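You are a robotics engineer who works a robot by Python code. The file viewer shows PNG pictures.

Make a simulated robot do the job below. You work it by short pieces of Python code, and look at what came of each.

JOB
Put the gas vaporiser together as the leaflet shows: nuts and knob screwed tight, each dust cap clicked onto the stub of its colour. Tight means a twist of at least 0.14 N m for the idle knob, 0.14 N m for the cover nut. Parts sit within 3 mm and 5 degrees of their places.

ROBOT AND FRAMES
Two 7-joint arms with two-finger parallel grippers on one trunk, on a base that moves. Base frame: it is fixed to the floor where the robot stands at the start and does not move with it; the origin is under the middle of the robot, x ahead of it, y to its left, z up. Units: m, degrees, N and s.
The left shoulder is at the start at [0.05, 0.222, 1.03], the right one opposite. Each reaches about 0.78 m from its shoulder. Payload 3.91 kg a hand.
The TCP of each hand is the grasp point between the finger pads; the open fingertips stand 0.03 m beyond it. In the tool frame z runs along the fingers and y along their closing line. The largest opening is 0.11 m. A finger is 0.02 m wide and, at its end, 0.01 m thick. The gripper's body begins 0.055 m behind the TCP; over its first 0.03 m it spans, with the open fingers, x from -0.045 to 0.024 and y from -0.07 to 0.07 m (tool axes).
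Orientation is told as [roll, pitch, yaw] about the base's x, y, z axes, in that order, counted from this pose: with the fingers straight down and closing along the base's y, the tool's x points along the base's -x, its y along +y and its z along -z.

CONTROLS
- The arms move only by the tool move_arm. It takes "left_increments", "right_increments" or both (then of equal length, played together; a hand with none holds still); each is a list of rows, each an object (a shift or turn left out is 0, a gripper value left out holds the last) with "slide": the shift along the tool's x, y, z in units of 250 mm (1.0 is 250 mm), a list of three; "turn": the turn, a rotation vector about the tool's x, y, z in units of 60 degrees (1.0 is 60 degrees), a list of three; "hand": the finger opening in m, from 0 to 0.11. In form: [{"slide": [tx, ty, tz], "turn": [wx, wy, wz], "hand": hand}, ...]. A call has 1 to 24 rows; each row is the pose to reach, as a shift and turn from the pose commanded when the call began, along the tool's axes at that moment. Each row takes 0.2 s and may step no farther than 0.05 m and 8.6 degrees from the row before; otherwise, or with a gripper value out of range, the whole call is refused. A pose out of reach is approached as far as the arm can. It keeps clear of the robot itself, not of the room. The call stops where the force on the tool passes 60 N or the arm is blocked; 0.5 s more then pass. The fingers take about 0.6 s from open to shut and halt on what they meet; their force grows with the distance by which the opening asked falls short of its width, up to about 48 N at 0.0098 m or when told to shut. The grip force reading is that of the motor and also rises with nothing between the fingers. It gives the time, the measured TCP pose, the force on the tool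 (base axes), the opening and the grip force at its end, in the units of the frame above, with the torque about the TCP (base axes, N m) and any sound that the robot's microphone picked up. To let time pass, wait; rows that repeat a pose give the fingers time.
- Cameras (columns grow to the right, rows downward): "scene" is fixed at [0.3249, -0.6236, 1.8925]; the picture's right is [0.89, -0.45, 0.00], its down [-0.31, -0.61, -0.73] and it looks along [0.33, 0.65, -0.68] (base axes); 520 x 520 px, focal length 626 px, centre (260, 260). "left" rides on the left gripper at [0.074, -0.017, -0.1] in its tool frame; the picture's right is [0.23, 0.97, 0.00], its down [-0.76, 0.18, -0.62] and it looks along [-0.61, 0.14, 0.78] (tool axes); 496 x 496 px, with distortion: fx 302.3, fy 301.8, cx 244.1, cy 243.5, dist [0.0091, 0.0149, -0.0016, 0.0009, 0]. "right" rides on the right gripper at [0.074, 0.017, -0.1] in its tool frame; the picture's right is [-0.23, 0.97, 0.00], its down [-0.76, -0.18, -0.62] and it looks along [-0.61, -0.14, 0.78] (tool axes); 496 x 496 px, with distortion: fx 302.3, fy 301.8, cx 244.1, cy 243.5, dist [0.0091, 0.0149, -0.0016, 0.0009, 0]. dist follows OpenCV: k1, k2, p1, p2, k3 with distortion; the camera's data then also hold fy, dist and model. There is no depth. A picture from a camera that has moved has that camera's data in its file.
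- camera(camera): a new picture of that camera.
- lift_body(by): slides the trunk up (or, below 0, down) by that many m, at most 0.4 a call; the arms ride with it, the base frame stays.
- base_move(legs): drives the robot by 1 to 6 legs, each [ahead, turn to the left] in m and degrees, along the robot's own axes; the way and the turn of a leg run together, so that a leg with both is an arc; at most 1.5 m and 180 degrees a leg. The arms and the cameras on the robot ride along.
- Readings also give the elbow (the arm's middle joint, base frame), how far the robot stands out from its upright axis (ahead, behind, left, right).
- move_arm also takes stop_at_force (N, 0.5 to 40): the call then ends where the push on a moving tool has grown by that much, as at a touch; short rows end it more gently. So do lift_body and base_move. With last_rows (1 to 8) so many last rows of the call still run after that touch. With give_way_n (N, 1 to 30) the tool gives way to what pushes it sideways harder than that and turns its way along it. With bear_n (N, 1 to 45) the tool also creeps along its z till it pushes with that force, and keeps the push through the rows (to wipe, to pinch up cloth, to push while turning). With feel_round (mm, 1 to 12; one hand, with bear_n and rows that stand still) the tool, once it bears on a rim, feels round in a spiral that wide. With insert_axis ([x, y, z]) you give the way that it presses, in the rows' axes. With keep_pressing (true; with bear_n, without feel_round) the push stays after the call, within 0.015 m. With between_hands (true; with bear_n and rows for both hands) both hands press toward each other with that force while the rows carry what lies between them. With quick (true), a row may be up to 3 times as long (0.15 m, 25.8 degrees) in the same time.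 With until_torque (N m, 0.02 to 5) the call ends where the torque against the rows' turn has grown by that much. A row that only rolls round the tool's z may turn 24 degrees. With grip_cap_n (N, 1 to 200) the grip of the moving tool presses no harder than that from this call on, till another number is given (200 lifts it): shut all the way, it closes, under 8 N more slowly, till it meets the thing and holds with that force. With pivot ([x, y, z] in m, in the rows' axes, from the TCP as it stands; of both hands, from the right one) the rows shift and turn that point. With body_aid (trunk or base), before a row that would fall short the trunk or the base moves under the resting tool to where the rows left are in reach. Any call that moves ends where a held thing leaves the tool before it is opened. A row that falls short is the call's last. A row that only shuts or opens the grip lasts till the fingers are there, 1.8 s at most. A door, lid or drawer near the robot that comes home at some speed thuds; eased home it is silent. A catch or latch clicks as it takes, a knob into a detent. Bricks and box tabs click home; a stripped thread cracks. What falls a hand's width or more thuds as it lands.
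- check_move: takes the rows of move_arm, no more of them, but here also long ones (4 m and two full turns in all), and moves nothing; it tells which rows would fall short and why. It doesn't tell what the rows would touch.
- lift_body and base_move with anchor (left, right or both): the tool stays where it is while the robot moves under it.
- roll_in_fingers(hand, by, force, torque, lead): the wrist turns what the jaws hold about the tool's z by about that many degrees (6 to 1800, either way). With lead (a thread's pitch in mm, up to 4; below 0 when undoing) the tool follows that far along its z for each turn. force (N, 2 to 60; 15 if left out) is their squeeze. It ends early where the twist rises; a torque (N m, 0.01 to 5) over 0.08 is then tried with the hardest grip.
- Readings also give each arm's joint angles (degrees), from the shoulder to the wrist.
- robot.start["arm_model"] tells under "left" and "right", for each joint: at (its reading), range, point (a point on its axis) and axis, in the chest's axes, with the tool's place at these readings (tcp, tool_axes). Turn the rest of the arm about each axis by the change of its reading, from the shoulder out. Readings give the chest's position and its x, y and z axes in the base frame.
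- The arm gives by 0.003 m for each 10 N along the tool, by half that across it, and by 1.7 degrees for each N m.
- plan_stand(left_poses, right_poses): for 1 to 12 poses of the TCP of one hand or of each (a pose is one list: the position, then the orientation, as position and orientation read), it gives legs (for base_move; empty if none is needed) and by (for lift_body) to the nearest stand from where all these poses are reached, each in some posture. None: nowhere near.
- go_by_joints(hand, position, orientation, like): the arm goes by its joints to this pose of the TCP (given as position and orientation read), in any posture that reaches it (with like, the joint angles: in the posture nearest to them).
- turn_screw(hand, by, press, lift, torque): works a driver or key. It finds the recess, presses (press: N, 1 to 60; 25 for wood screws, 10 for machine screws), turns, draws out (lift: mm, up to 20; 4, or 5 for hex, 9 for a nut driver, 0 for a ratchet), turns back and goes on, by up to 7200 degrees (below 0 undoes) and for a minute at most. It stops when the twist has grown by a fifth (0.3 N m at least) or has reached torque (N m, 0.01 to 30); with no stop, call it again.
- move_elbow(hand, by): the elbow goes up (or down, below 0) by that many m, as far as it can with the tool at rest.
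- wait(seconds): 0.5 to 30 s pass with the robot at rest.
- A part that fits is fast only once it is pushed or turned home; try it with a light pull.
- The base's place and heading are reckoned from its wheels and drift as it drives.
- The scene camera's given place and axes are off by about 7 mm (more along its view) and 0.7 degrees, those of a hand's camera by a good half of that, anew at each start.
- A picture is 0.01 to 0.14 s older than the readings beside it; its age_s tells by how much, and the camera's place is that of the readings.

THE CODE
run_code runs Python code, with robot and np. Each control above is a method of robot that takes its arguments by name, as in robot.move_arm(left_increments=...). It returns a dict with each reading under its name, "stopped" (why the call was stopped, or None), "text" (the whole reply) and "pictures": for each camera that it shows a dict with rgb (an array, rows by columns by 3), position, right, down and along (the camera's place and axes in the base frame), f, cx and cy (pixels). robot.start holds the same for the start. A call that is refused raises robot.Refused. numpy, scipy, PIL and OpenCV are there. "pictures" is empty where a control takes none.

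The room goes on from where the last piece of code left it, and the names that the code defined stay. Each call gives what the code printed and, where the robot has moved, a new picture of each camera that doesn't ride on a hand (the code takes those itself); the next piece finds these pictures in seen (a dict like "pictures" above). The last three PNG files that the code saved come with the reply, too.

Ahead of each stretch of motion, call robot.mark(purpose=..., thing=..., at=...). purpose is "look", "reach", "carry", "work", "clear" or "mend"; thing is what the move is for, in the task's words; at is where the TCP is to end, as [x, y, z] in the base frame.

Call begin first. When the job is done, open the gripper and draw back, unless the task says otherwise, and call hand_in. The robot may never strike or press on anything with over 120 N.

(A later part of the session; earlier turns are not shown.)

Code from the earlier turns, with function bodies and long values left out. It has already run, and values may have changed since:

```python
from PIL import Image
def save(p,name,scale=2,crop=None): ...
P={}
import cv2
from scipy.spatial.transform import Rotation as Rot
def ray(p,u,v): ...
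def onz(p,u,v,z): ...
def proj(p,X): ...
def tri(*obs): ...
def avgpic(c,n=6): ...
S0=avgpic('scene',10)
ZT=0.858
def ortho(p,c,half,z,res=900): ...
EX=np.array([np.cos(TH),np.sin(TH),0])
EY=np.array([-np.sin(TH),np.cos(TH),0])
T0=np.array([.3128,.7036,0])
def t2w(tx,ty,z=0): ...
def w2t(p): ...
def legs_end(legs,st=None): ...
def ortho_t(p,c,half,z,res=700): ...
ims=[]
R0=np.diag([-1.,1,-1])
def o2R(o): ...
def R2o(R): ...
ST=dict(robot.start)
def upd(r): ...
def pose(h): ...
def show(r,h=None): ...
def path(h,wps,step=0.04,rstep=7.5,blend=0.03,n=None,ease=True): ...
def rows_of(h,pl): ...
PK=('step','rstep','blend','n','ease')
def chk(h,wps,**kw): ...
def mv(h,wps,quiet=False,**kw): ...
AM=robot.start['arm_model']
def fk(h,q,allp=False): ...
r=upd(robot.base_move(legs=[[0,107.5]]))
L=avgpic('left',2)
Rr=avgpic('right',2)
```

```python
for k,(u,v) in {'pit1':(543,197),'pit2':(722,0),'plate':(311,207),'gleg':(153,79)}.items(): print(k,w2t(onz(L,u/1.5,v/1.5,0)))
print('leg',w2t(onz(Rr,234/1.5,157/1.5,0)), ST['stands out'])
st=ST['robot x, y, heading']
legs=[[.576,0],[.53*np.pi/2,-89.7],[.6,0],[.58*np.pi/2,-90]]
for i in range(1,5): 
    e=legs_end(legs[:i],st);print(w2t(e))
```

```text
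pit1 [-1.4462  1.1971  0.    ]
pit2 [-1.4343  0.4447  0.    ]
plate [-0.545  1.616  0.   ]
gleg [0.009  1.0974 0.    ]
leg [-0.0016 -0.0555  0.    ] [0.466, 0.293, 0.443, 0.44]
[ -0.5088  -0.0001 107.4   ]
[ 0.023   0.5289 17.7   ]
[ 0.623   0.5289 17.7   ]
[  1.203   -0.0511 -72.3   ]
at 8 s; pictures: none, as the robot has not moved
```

```python
r=upd(robot.base_move(legs=[[.566,0],[.53*np.pi/2,-89.7],[.6,0],[.58*np.pi/2,-90],[.42,0]]));show(r)
print(w2t(ST['robot x, y, heading']))
L=avgpic('left',2);Rr=avgpic('right',2);S1=avgpic('scene',4)
save(L,'a.png',1.5);save(Rr,'b.png',1.5);save(S1,'c.png',2)
print(proj(S1,[ST['left_position'],ST['right_position'],ST['left_elbow'],ST['right_elbow']]))
```

```text
clock: 24.4
left_position: [1.8115, 0.2103, 1.1579]
left_orientation: [0.1, -37.0, -73.3]
left_wrist_force: [0.3, -1.1, 0.1]
left_moment: [0.0, 0.01, -0.01]
left_finger_gap: 0.1097
left_finger_force: 0.0
left_joint angles: [-23.9, 146.3, 63.0, 101.5, 111.9, -76.6, 59.4]
left_elbow: [1.953, 0.5425, 1.2627]
right_position: [1.5266, 0.1872, 1.0963]
right_orientation: [0.0, 0.0, -73.2]
right_wrist_force: [-0.2, 0.1, -0.7]
right_moment: [0.02, 0.01, -0.04]
right_finger_gap: 0.11
right_finger_force: 0.0
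right_joint angles: [118.2, 34.2, -76.7, 94.9, -61.8, 115.1, -110.0]
right_elbow: [1.2717, 0.2192, 1.1549]
trunk travel left (down, up): [-0.273, 0.21]
robot x, y, heading: [1.5506, 0.5884, -72.9]
chest position: [1.5484, 0.5899, 1.0306]
cut short: leg 2, 4
[  1.1442  -0.4861 -72.9   ]
[[650.7832  85.0508]
 [564.006  139.5909]
 [599.3753 -12.762 ]
 [475.6323 137.7138]]
at 24 s; pictures: scene, a.png, b.png, c.png
```

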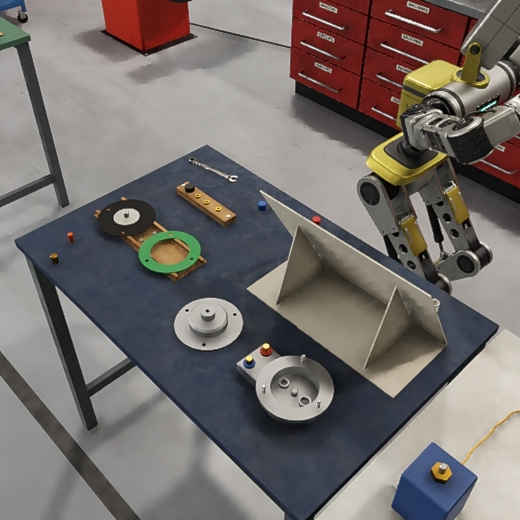

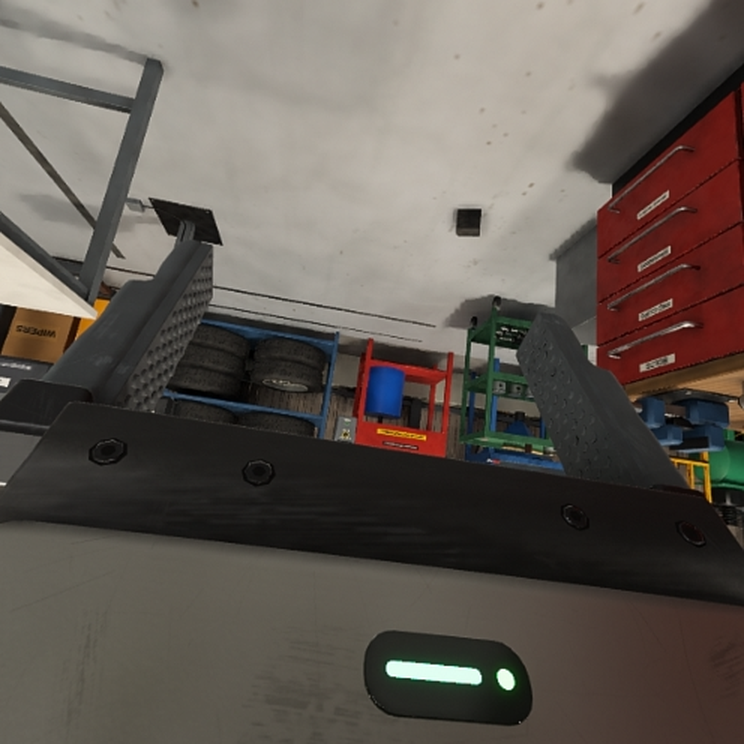

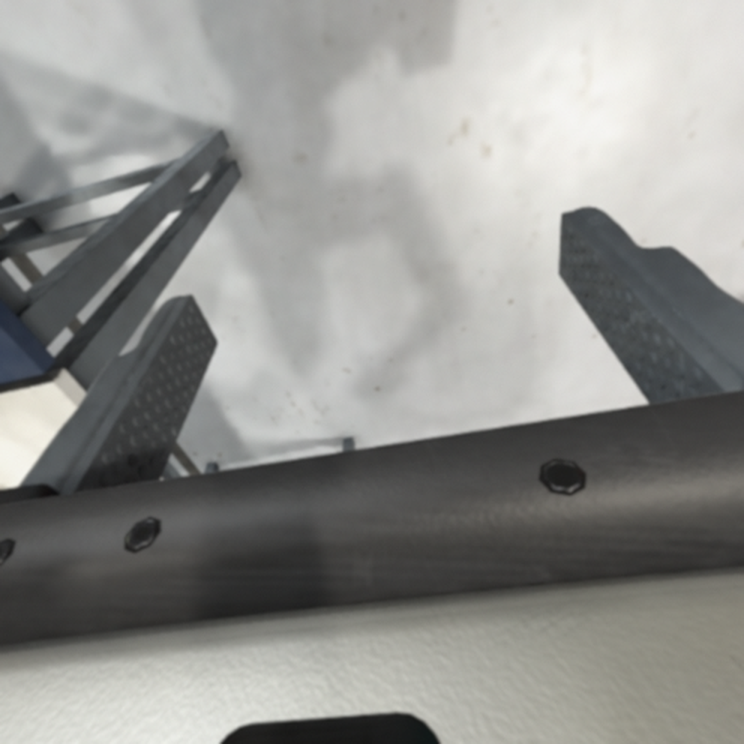

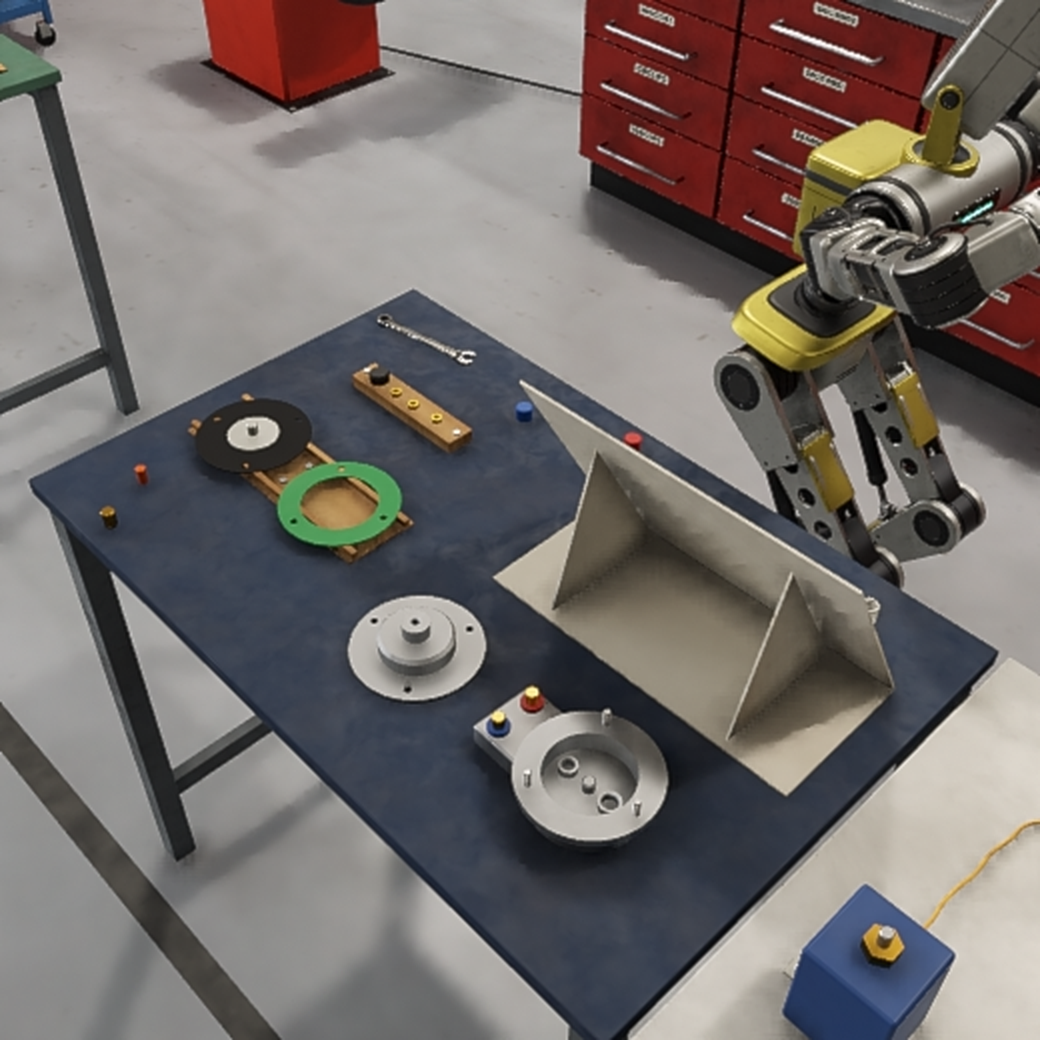

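```python
print(r['text'][-300:], r['stopped'])
print(w2t(onz(Rr,57/1.5,364/1.5,ZT)), w2t(onz(Rr,222/1.5,131/1.5,0)))
print(w2t(onz(S1,15,242,ZT)))
```

```text
[1.2717, 0.2192, 1.1549]
trunk travel left (down, up): [-0.273, 0.21]
robot x, y, heading: [1.5506, 0.5884, -72.9]
stands out: [0.467, 0.293, 0.442, 0.44]
chest position: [1.5484, 0.5899, 1.0306]
chest axes: [[0.2903, -0.9569, -0.0001], [0.9569, 0.2903, 0.0], [0.0, -0.0001, 1.0]]
cut short: leg 2, 4 None
[ 0.6683 -0.9787  0.858 ] [ 0.6268 -0.9395  0.    ]
[-0.0127 -0.0034  0.858 ]
at 24 s; pictures: none, as the robot has not moved
```

```python
robot.mark(purpose='look',thing='leaflet',at=[float(x) for x in t2w(.57,-.76,1.16)])
r=upd(robot.base_move(legs=[[.135*np.pi/2,-89]]));show(r)
print(w2t(ST['robot x, y, heading']))
L1=avgpic('left',12);R1=avgpic('right',4)
def saver(p,name,scale=2,crop=None):
    im=Image.fromarray(np.asarray(p['rgb']).astype(np.uint8))
    if crop: im=im.crop(crop)
    im.resize((int(im.width*scale),int(im.height*scale)),Image.LANCZOS).rotate(180).save(name)
saver(L1,'a.png',3,(0,0,496,340));saver(R1,'b.png',2,(0,0,496,340))
```

```text
clock: 29.0
left_position: [1.0703, 0.1716, 1.1587]
left_orientation: [0.1, -37.1, -164.8]
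left_wrist_force: [0.5, -0.2, 0.6]
left_moment: [0.02, 0.0, 0.02]
left_finger_gap: 0.1097
left_finger_force: 0.0
left_joint angles: [-23.9, 146.3, 63.0, 101.6, 111.9, -76.5, 59.4]
left_elbow: [1.3986, 0.0201, 1.2618]
right_position: [1.0577, 0.4565, 1.0977]
right_orientation: [0.0, 0.0, -164.7]
right_wrist_force: [0.6, 0.0, -0.4]
right_moment: [0.02, -0.03, 0.04]
right_finger_gap: 0.11
right_finger_force: 0.0
right_joint angles: [118.1, 34.2, -76.7, 94.9, -61.8, 115.1, -109.9]
right_elbow: [1.096, 0.7089, 1.1554]
trunk travel left (down, up): [-0.273, 0.21]
robot x, y, heading: [1.4571, 0.4244, -164.9]
chest position: [1.4578, 0.4236, 1.0307]
cut short: leg 1
[   1.0052   -0.6139 -164.9   ]
at 29 s; pictures: scene, a.png, b.png
```

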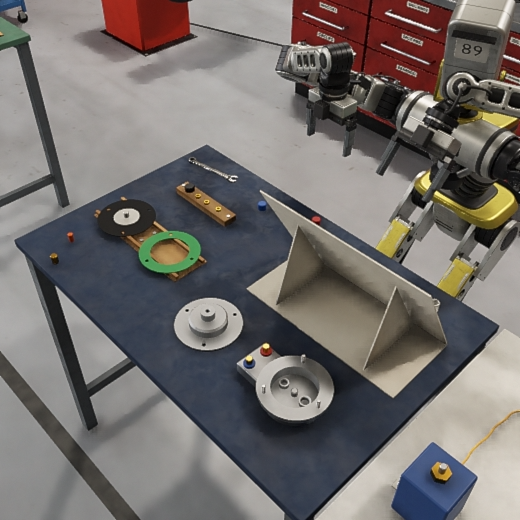

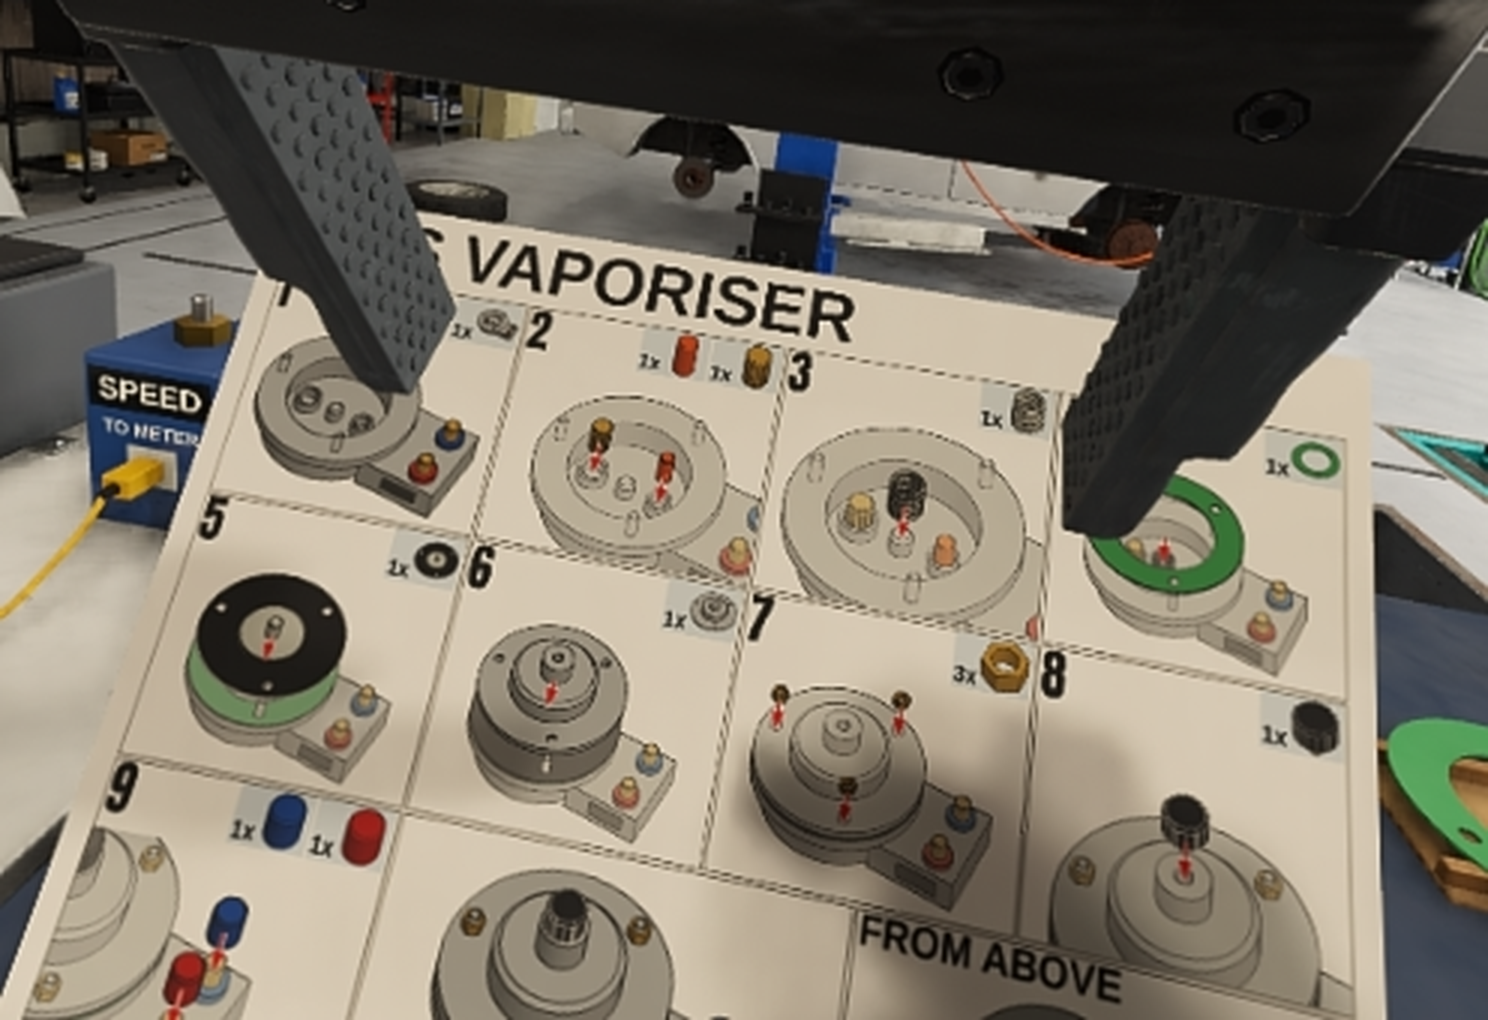

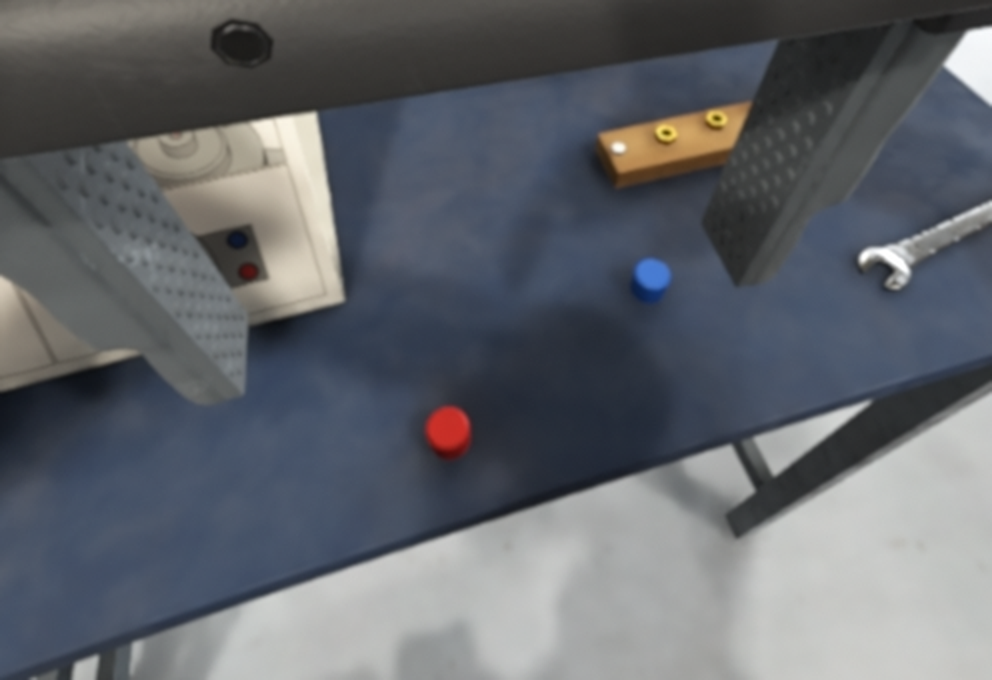

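```python
saver(L1,'a.png',7,(140,125,335,245));saver(L1,'b.png',7,(240,50,460,180));saver(L1,'c.png',6,(30,0,270,200))
```

```text
at 29 s; pictures: a.png, b.png, c.png
```

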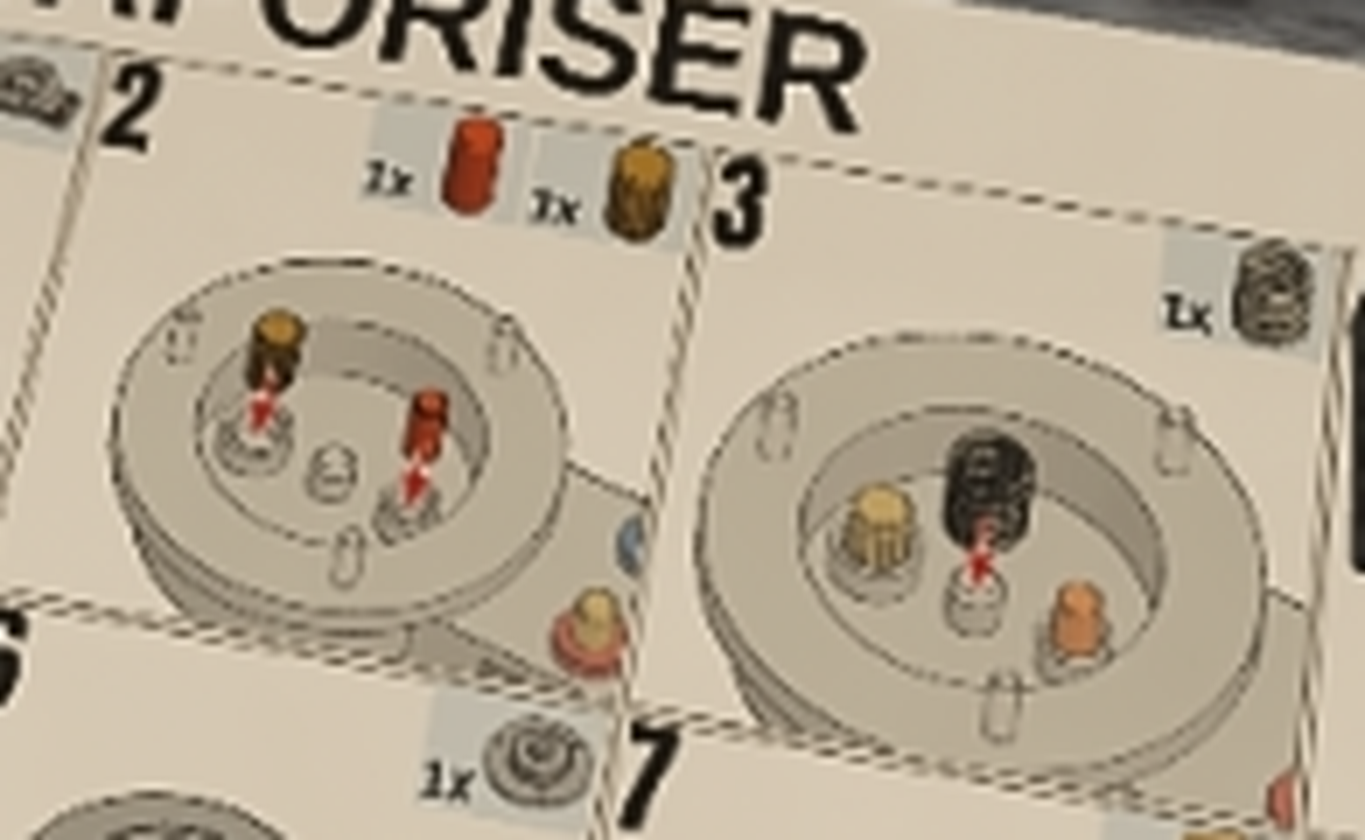

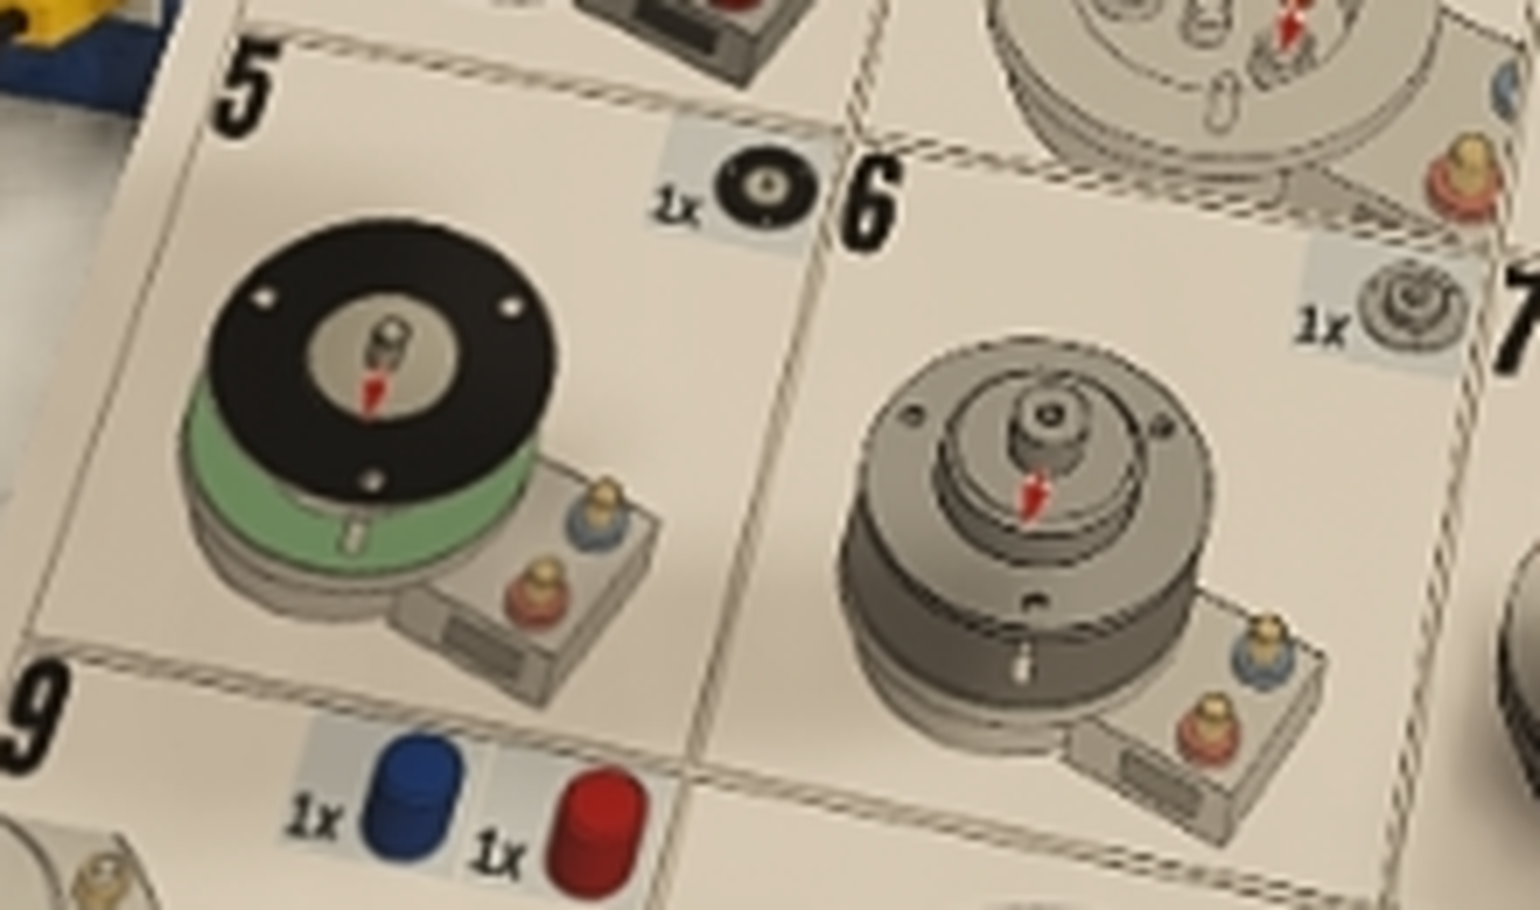

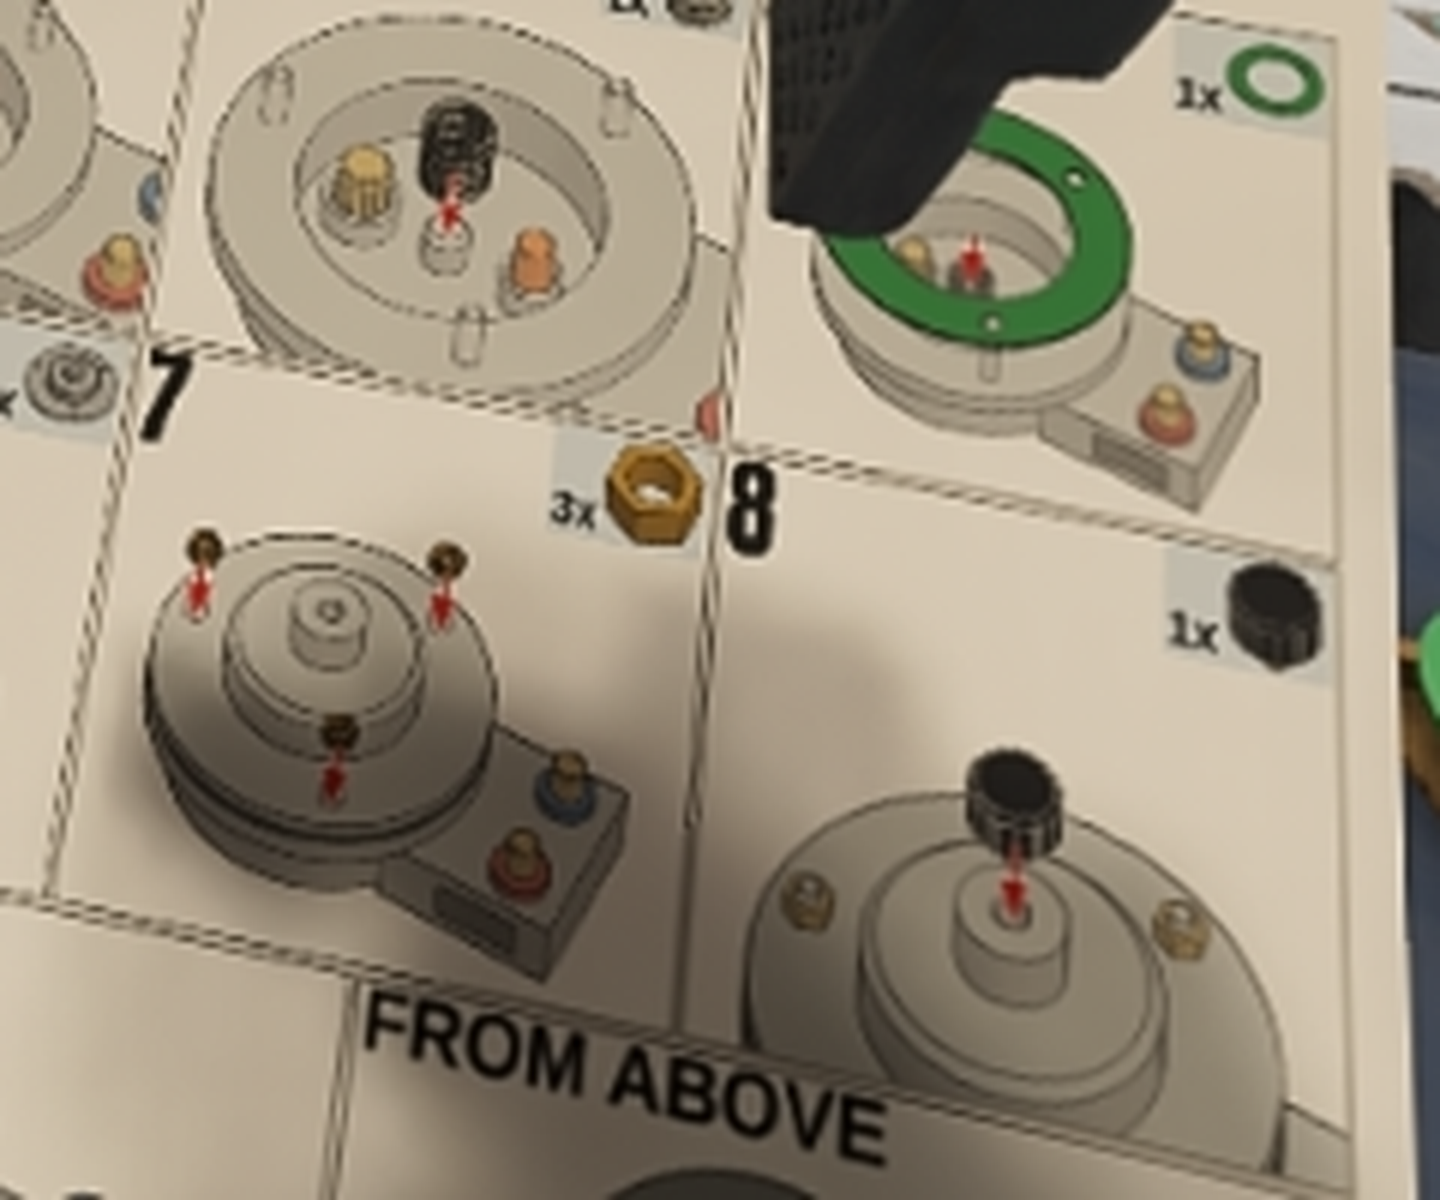

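```python
def r2w(x,y,z):
    bx,by,h=ST['robot x, y, heading'];h=np.radians(h)
    return np.array([bx+x*np.cos(h)-y*np.sin(h),by+x*np.sin(h)+y*np.cos(h),z])
def w2r(p):
    bx,by,h=ST['robot x, y, heading'];h=np.radians(h);dx,dy=p[0]-bx,p[1]-by
    return np.array([dx*np.cos(h)+dy*np.sin(h),-dx*np.sin(h)+dy*np.cos(h),p[2]])
def hd(): return ST['robot x, y, heading'][2]
def mark(p,t,at): robot.mark(purpose=p,thing=t,at=[float(x) for x in at])
PIC={}
def snap(c,name,n=8):
    rs=[robot.camera(camera=c) for i in range(n)]
    p=dict(rs[-1]['pictures'][c]);p['rgb']=np.mean([q['pictures'][c]['rgb'].astype(float) for q in rs],0).round().astype(np.uint8)
    p['cam']=c
    if c!='scene':
        p['tcp'],p['R']=pose(c);p['gap']=ST[c+'_finger_gap']
    p['base']=list(ST['robot x, y, heading'])
    PIC[name]=p;return p
print(robot.camera(camera='left')['text'])
tg=r2w(.36,.22,1.11)
mark('look','leaflet',tg)
r=mv('left',[(tg,o2R([0,0,hd()]))])
L2=snap('left','L2');saver(L2,'a.png',3,(0,0,496,340))
```

```text
taken
clock: 30.8
left_position: [1.1658, 0.1167, 1.1106]
left_orientation: [-0.1, 0.2, -165.0]
left_wrist_force: [0.3, -0.2, 0.2]
left_moment: [0.0, -0.03, 0.0]
left_finger_gap: 0.1097
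left_finger_force: 0.1
left_joint angles: [-29.5, 135.9, 63.0, 98.2, 133.0, -103.0, 48.5]
left_elbow: [1.4044, -0.022, 1.2209]
left joints allow a turn about the tool's z of: [230.0, -130.0]
trunk travel left (down, up): [-0.273, 0.21]
robot x, y, heading: [1.4571, 0.4244, -164.9]
chest position: [1.4578, 0.4236, 1.0306]
at 31 s; pictures: scene, a.png
```

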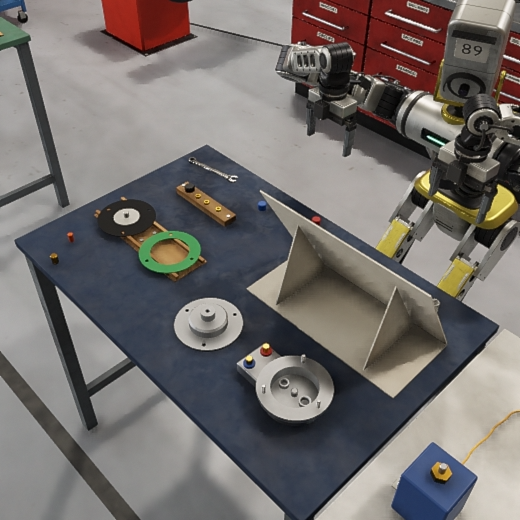

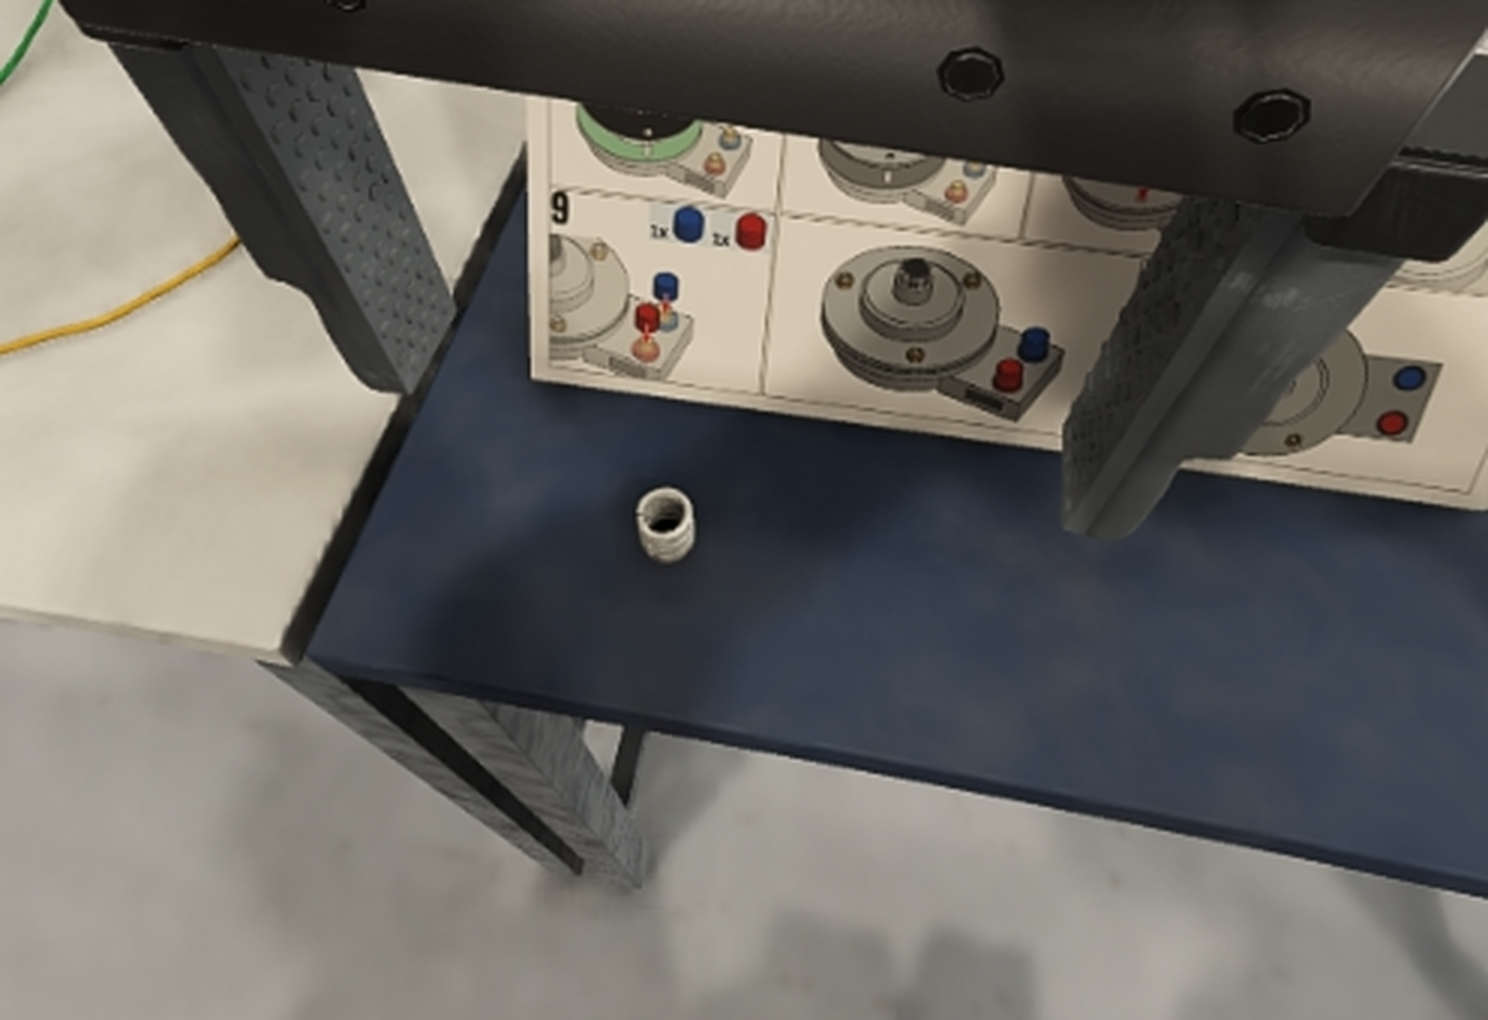

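```python
from PIL import ImageDraw
def zoom(p,cu,cv,half,size=640,marks=None,curves=None,gain=1.0):
    """crop with ticks; coordinates are continuous (pixel i spans i..i+1)"""
    u0,v0=int(round(cu-half)),int(round(cv-half));n=int(2*half);s=size/n
    a=np.asarray(p['rgb']).astype(float)
    if gain!=1: a=255*(a/255)**(1/gain)
    im=Image.fromarray(a.astype(np.uint8)).crop((u0,v0,u0+n,v0+n)).resize((size,size),Image.BICUBIC)
    d=ImageDraw.Draw(im);stp=5 if n<=60 else 10 if n<=130 else 20
    for u in range(u0,u0+n):
        if u%stp==0: d.line([((u-u0)*s,0),((u-u0)*s,6)],fill='yellow');d.text(((u-u0)*s-8,7),str(u),fill='yellow')
    for v in range(v0,v0+n):
        if v%stp==0: d.line([(0,(v-v0)*s),(6,(v-v0)*s)],fill='yellow');d.text((7,(v-v0)*s-5),str(v),fill='yellow')
    d.text((size-130,size-12),f'o=({u0},{v0}) s={s:.2f}',fill='yellow')
    if marks is not None:
        for u,v in marks:
            x,y=(u-u0)*s,(v-v0)*s;d.line([(x-5,y),(x+5,y)],fill='cyan');d.line([(x,y-5),(x,y+5)],fill='cyan')
    if curves is not None:
        for c in curves:
            for u,v in c:
                x,y=(u-u0)*s,(v-v0)*s;d.ellipse([x-.8,y-.8,x+.8,y+.8],fill='magenta')
    return im
def tile(ims,name,cols=2):
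    w,h=ims[0].size;rows=(len(ims)+cols-1)//cols;o=Image.new('RGB',(w*min(cols,len(ims)),h*rows))
    for i,m in enumerate(ims): o.paste(m,(w*(i%cols),h*(i//cols)))
    o.save(name)
def circ(c,r,n=48,R=None):
    a=np.linspace(0,2*np.pi,n,endpoint=False);X=np.c_[r*np.cos(a),r*np.sin(a),0*a]
    return np.array(c)+(X if R is None else X@R.T)
f3=lambda x,y:(496-x/3,340-y/3)
f2=lambda x,y:(496-x/2,340-y/2)
print('blue dot',tri((L2,*f3(1409,378)),(R1,*f2(237,239))),'red dot',tri((L2,*f3(1392,423)),(R1,*f2(248,271))))
print('9',tri((L2,*f3(560,208)),(L1,*f3(122,788))),'redcap icon',tri((L2,*f3(751,232)),(L1,*f3(363,838))))
a=onz(L2,*f3(531,381),ZT+.004);b=onz(R1,*f2(345,302),ZT+.004);print(w2t(a),w2t(b),np.linalg.norm(a-b))
sp=onz(L2,*f3(665,513),ZT+.026);print(sp,w2t(sp),w2r(sp),w2t(onz(L2,*f3(303,657),ZT)))
tile([zoom(L2,274,165,20,curves=[proj(L2,circ(sp,.009)),proj(L2,circ(sp-[0,0,.026],.009))]),zoom(L2,274,165,20)],'a.png')
```

```text
blue dot (array([0.933 , 0.2902, 0.899 ]), [0.0028529910470746385, 0.0028529910470744594]) red dot (array([0.9434, 0.2938, 0.8809]), [0.003385055944622623, 0.0033850559446227295])
9 (array([ 1.026 , -0.0572,  0.9184]), [0.0012731752888950805, 0.0012731752888951603]) redcap icon (array([0.9984, 0.0247, 0.9181]), [0.0012662894064738872, 0.0012662894064738863])
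[ 0.5065 -0.9463  0.862 ] [ 0.5061 -0.5302  0.862 ] 0.4160436178877454
[1.1168 0.0506 0.884 ] [ 0.5674 -0.8665  0.884 ] [0.4259 0.2722 0.884 ] [ 0.6361 -0.9907  0.858 ]
at 31 s; pictures: a.png
```

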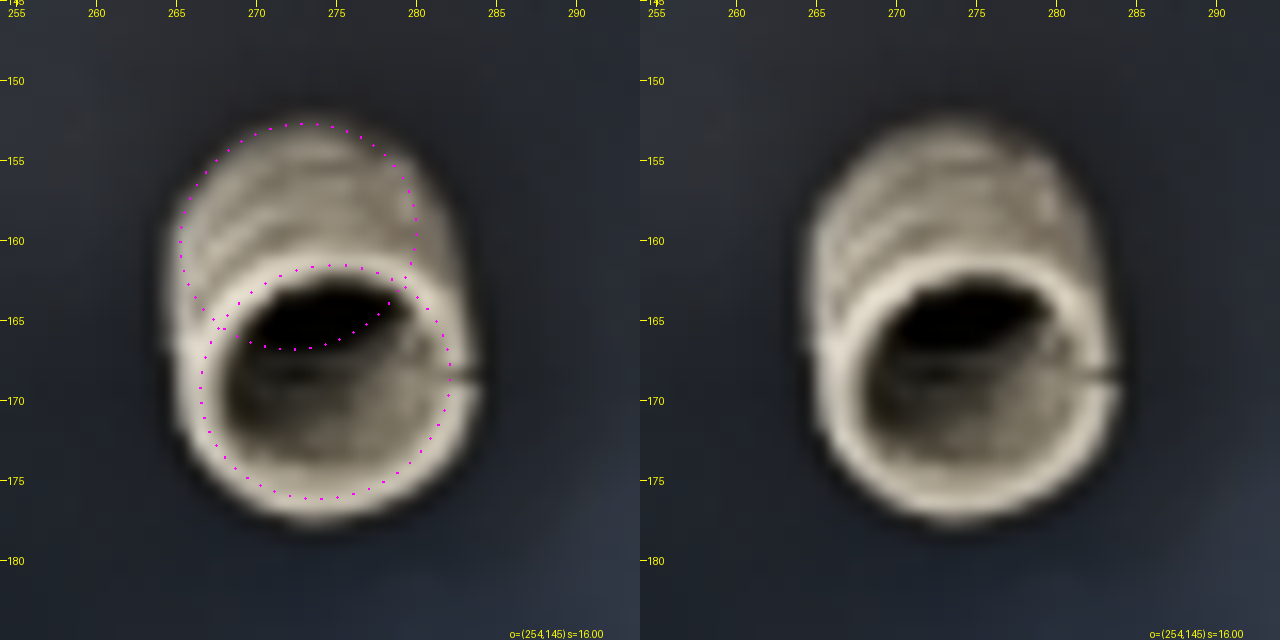

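```python
mark('reach','spring',[sp[0],sp[1],ZT+.04])
r=upd(robot.base_move(legs=[[0,36]]));print(r['stopped'],ST['robot x, y, heading'])
R2=snap('right','R2')
r=mv('right',[([sp[0],sp[1],ZT+.10],o2R([0,0,hd()]),.05)])
R3=snap('right','R3')
save(R2,'a.png',2.5,(0,0,496,340));save(R3,'b.png',2.5,(0,0,496,340))
print(proj(R2,sp),proj(R3,sp))
```

```text
None [1.4607, 0.4251, -129.5]
clock: 34.7
right_position: [1.1121, 0.0496, 0.958]
right_orientation: [-0.1, 0.2, -129.6]
right_wrist_force: [-0.2, -0.7, 0.3]
right_moment: [0.0, -0.01, -0.01]
right_finger_gap: 0.0505
right_finger_force: 0.2
right_joint angles: [108.3, 10.5, -96.7, 66.8, -72.1, 94.2, -124.0]
right_elbow: [1.0502, 0.3313, 1.1192]
right joints allow a turn about the tool's z of: [310.0, -50.0]
trunk travel left (down, up): [-0.273, 0.21]
robot x, y, heading: [1.4607, 0.4251, -129.5]
chest position: [1.4577, 0.4234, 1.0308]
[[362.8271 190.4407]] [[249.5904 155.447 ]]
at 35 s; pictures: scene, a.png, b.png
```

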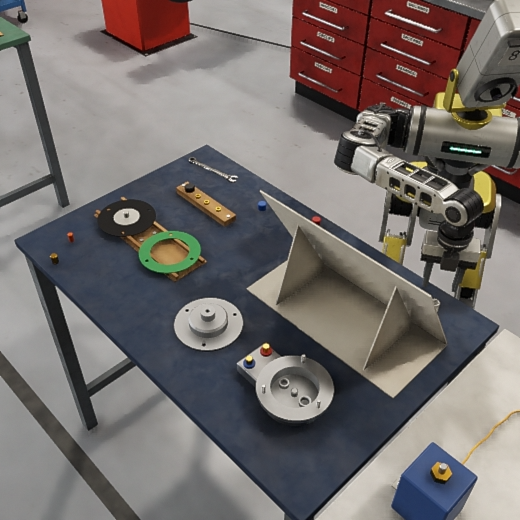

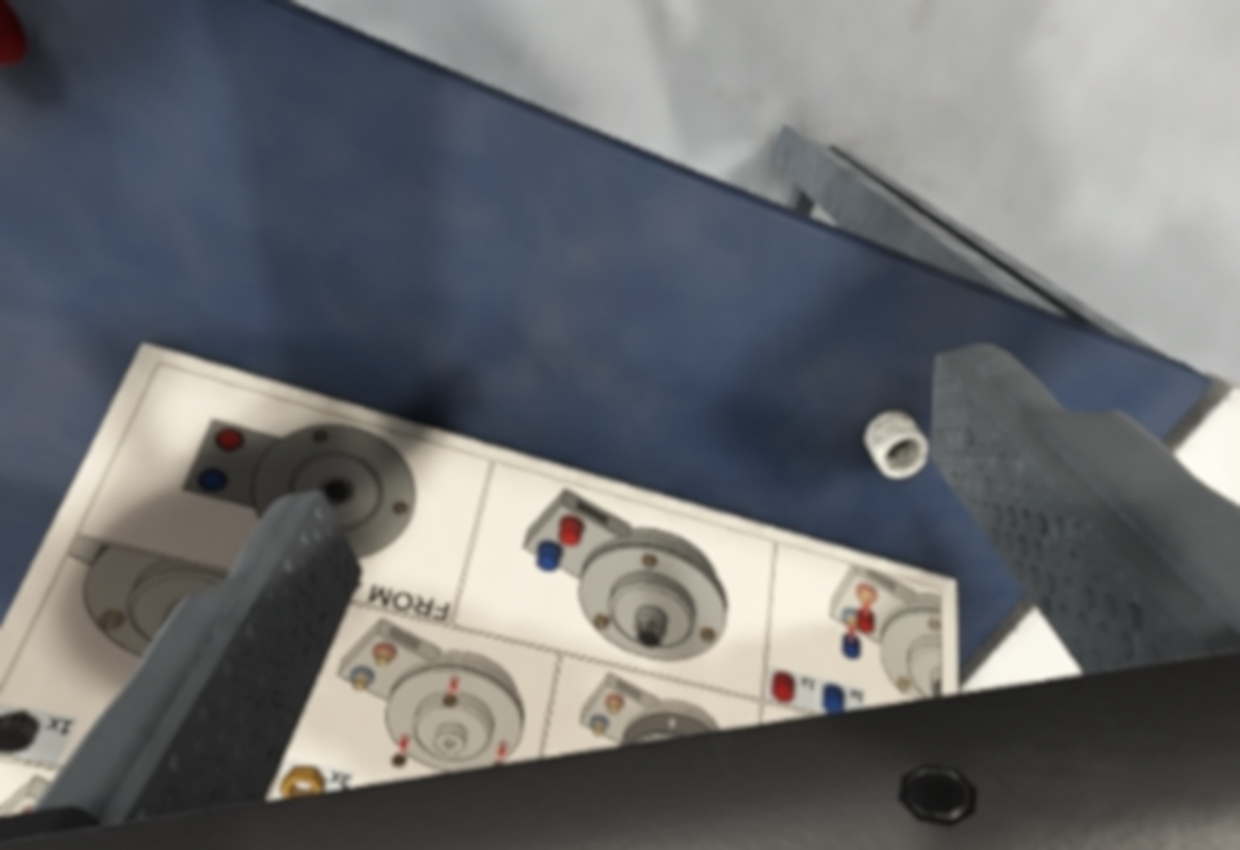

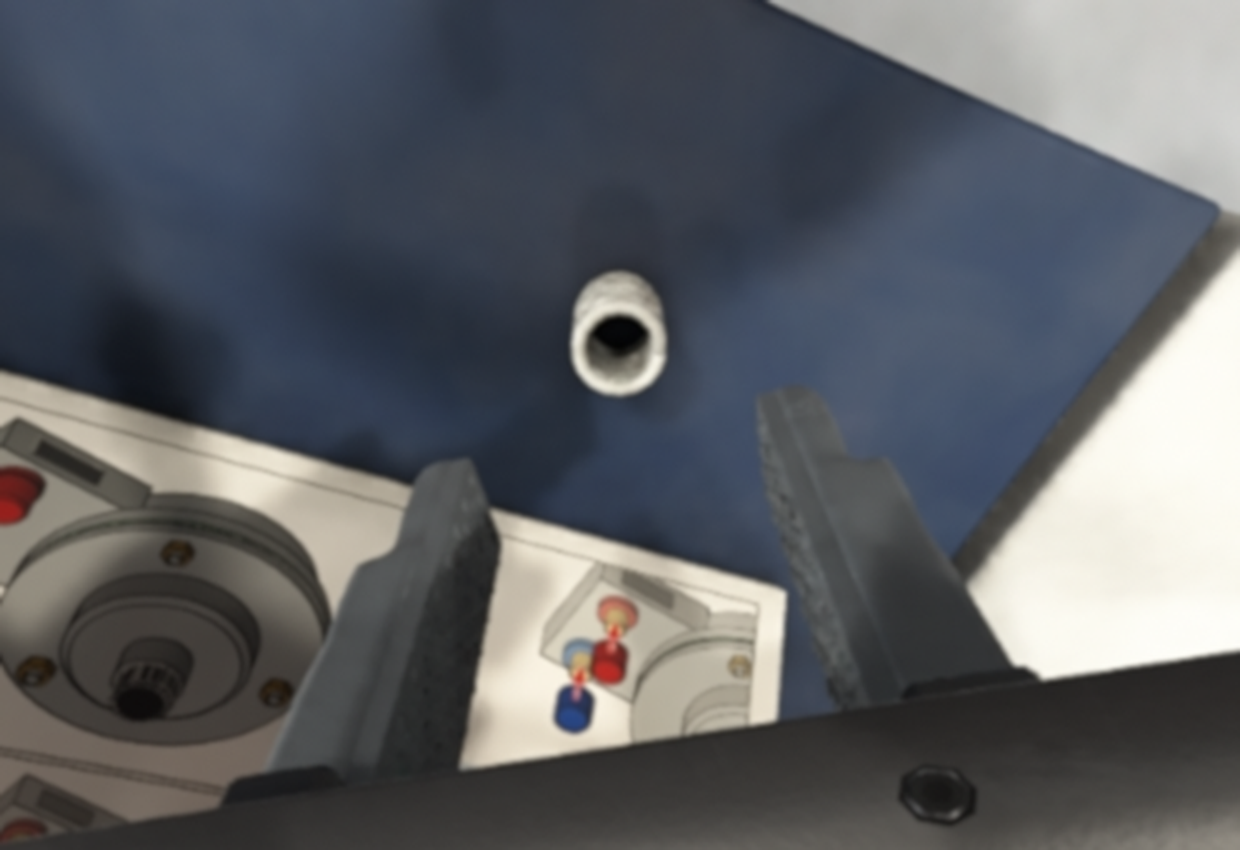

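```python
def tool2w(p,X): return p['tcp']+np.atleast_2d(X)@p['R'].T
def seg(a,b,n=20): return np.linspace(np.array(a,float),np.array(b,float),n)
def fingers(p,zt=.03):
    out=[]
    for s in(-1,1):
        y=s*p['gap']/2
        X=np.vstack([seg([.01,y,-.04],[.01,y,zt]),seg([.01,y,zt],[-.01,y,zt],10),seg([-.01,y,zt],[-.01,y,-.04]),seg([.01,y,zt],[.01,y+s*.01,zt],6)])
        out.append(proj(p,tool2w(p,X)))
    return out
print(tri((R2,903/2.5,455/2.5),(R3,619/2.5,348/2.5)))
print('corner',tri((R2,956/2.5,580/2.5),(R3,786/2.5,590/2.5)),tri((R2,1213/2.5,376/2.5),(R3,1221/2.5,208/2.5)))
for p in (R2,R3,L2): print(p['R'].T@(p['position']-p['tcp']),p['R'].T@p['right'],p['R'].T@p['down'],p['R'].T@p['along'])
tile([zoom(R2,120,230,50,curves=fingers(R2)),zoom(R2,400,180,50,curves=fingers(R2)),zoom(R3,180,220,50,curves=fingers(R3)),zoom(R3,325,195,50,curves=fingers(R3))],'a.png')
```

```text
(array([1.1215, 0.0558, 0.8762]), [3.7745580465753865e-05, 3.774558046596385e-05])
corner (array([ 1.0866, -0.0407,  0.858 ]), [5.2358339195210855e-05, 5.235833919517466e-05]) (array([ 1.2311, -0.0534,  0.8392]), [1.3863039486194238e-05, 1.386303948658289e-05])
[ 0.0722  0.015  -0.0999] [-0.2271  0.9738 -0.0018] [-0.7606 -0.1786 -0.6242] [-0.6081 -0.1404  0.7813]
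[ 0.0734  0.0163 -0.0992] [-0.229   0.9734  0.0008] [-0.7615 -0.1787 -0.6232] [-0.6064 -0.1433  0.7821]
[ 0.0736 -0.0178 -0.101 ] [ 0.228   0.9737 -0.0028] [-0.7614  0.1765 -0.6239] [-0.6069  0.1444  0.7815]
at 35 s; pictures: a.png
```

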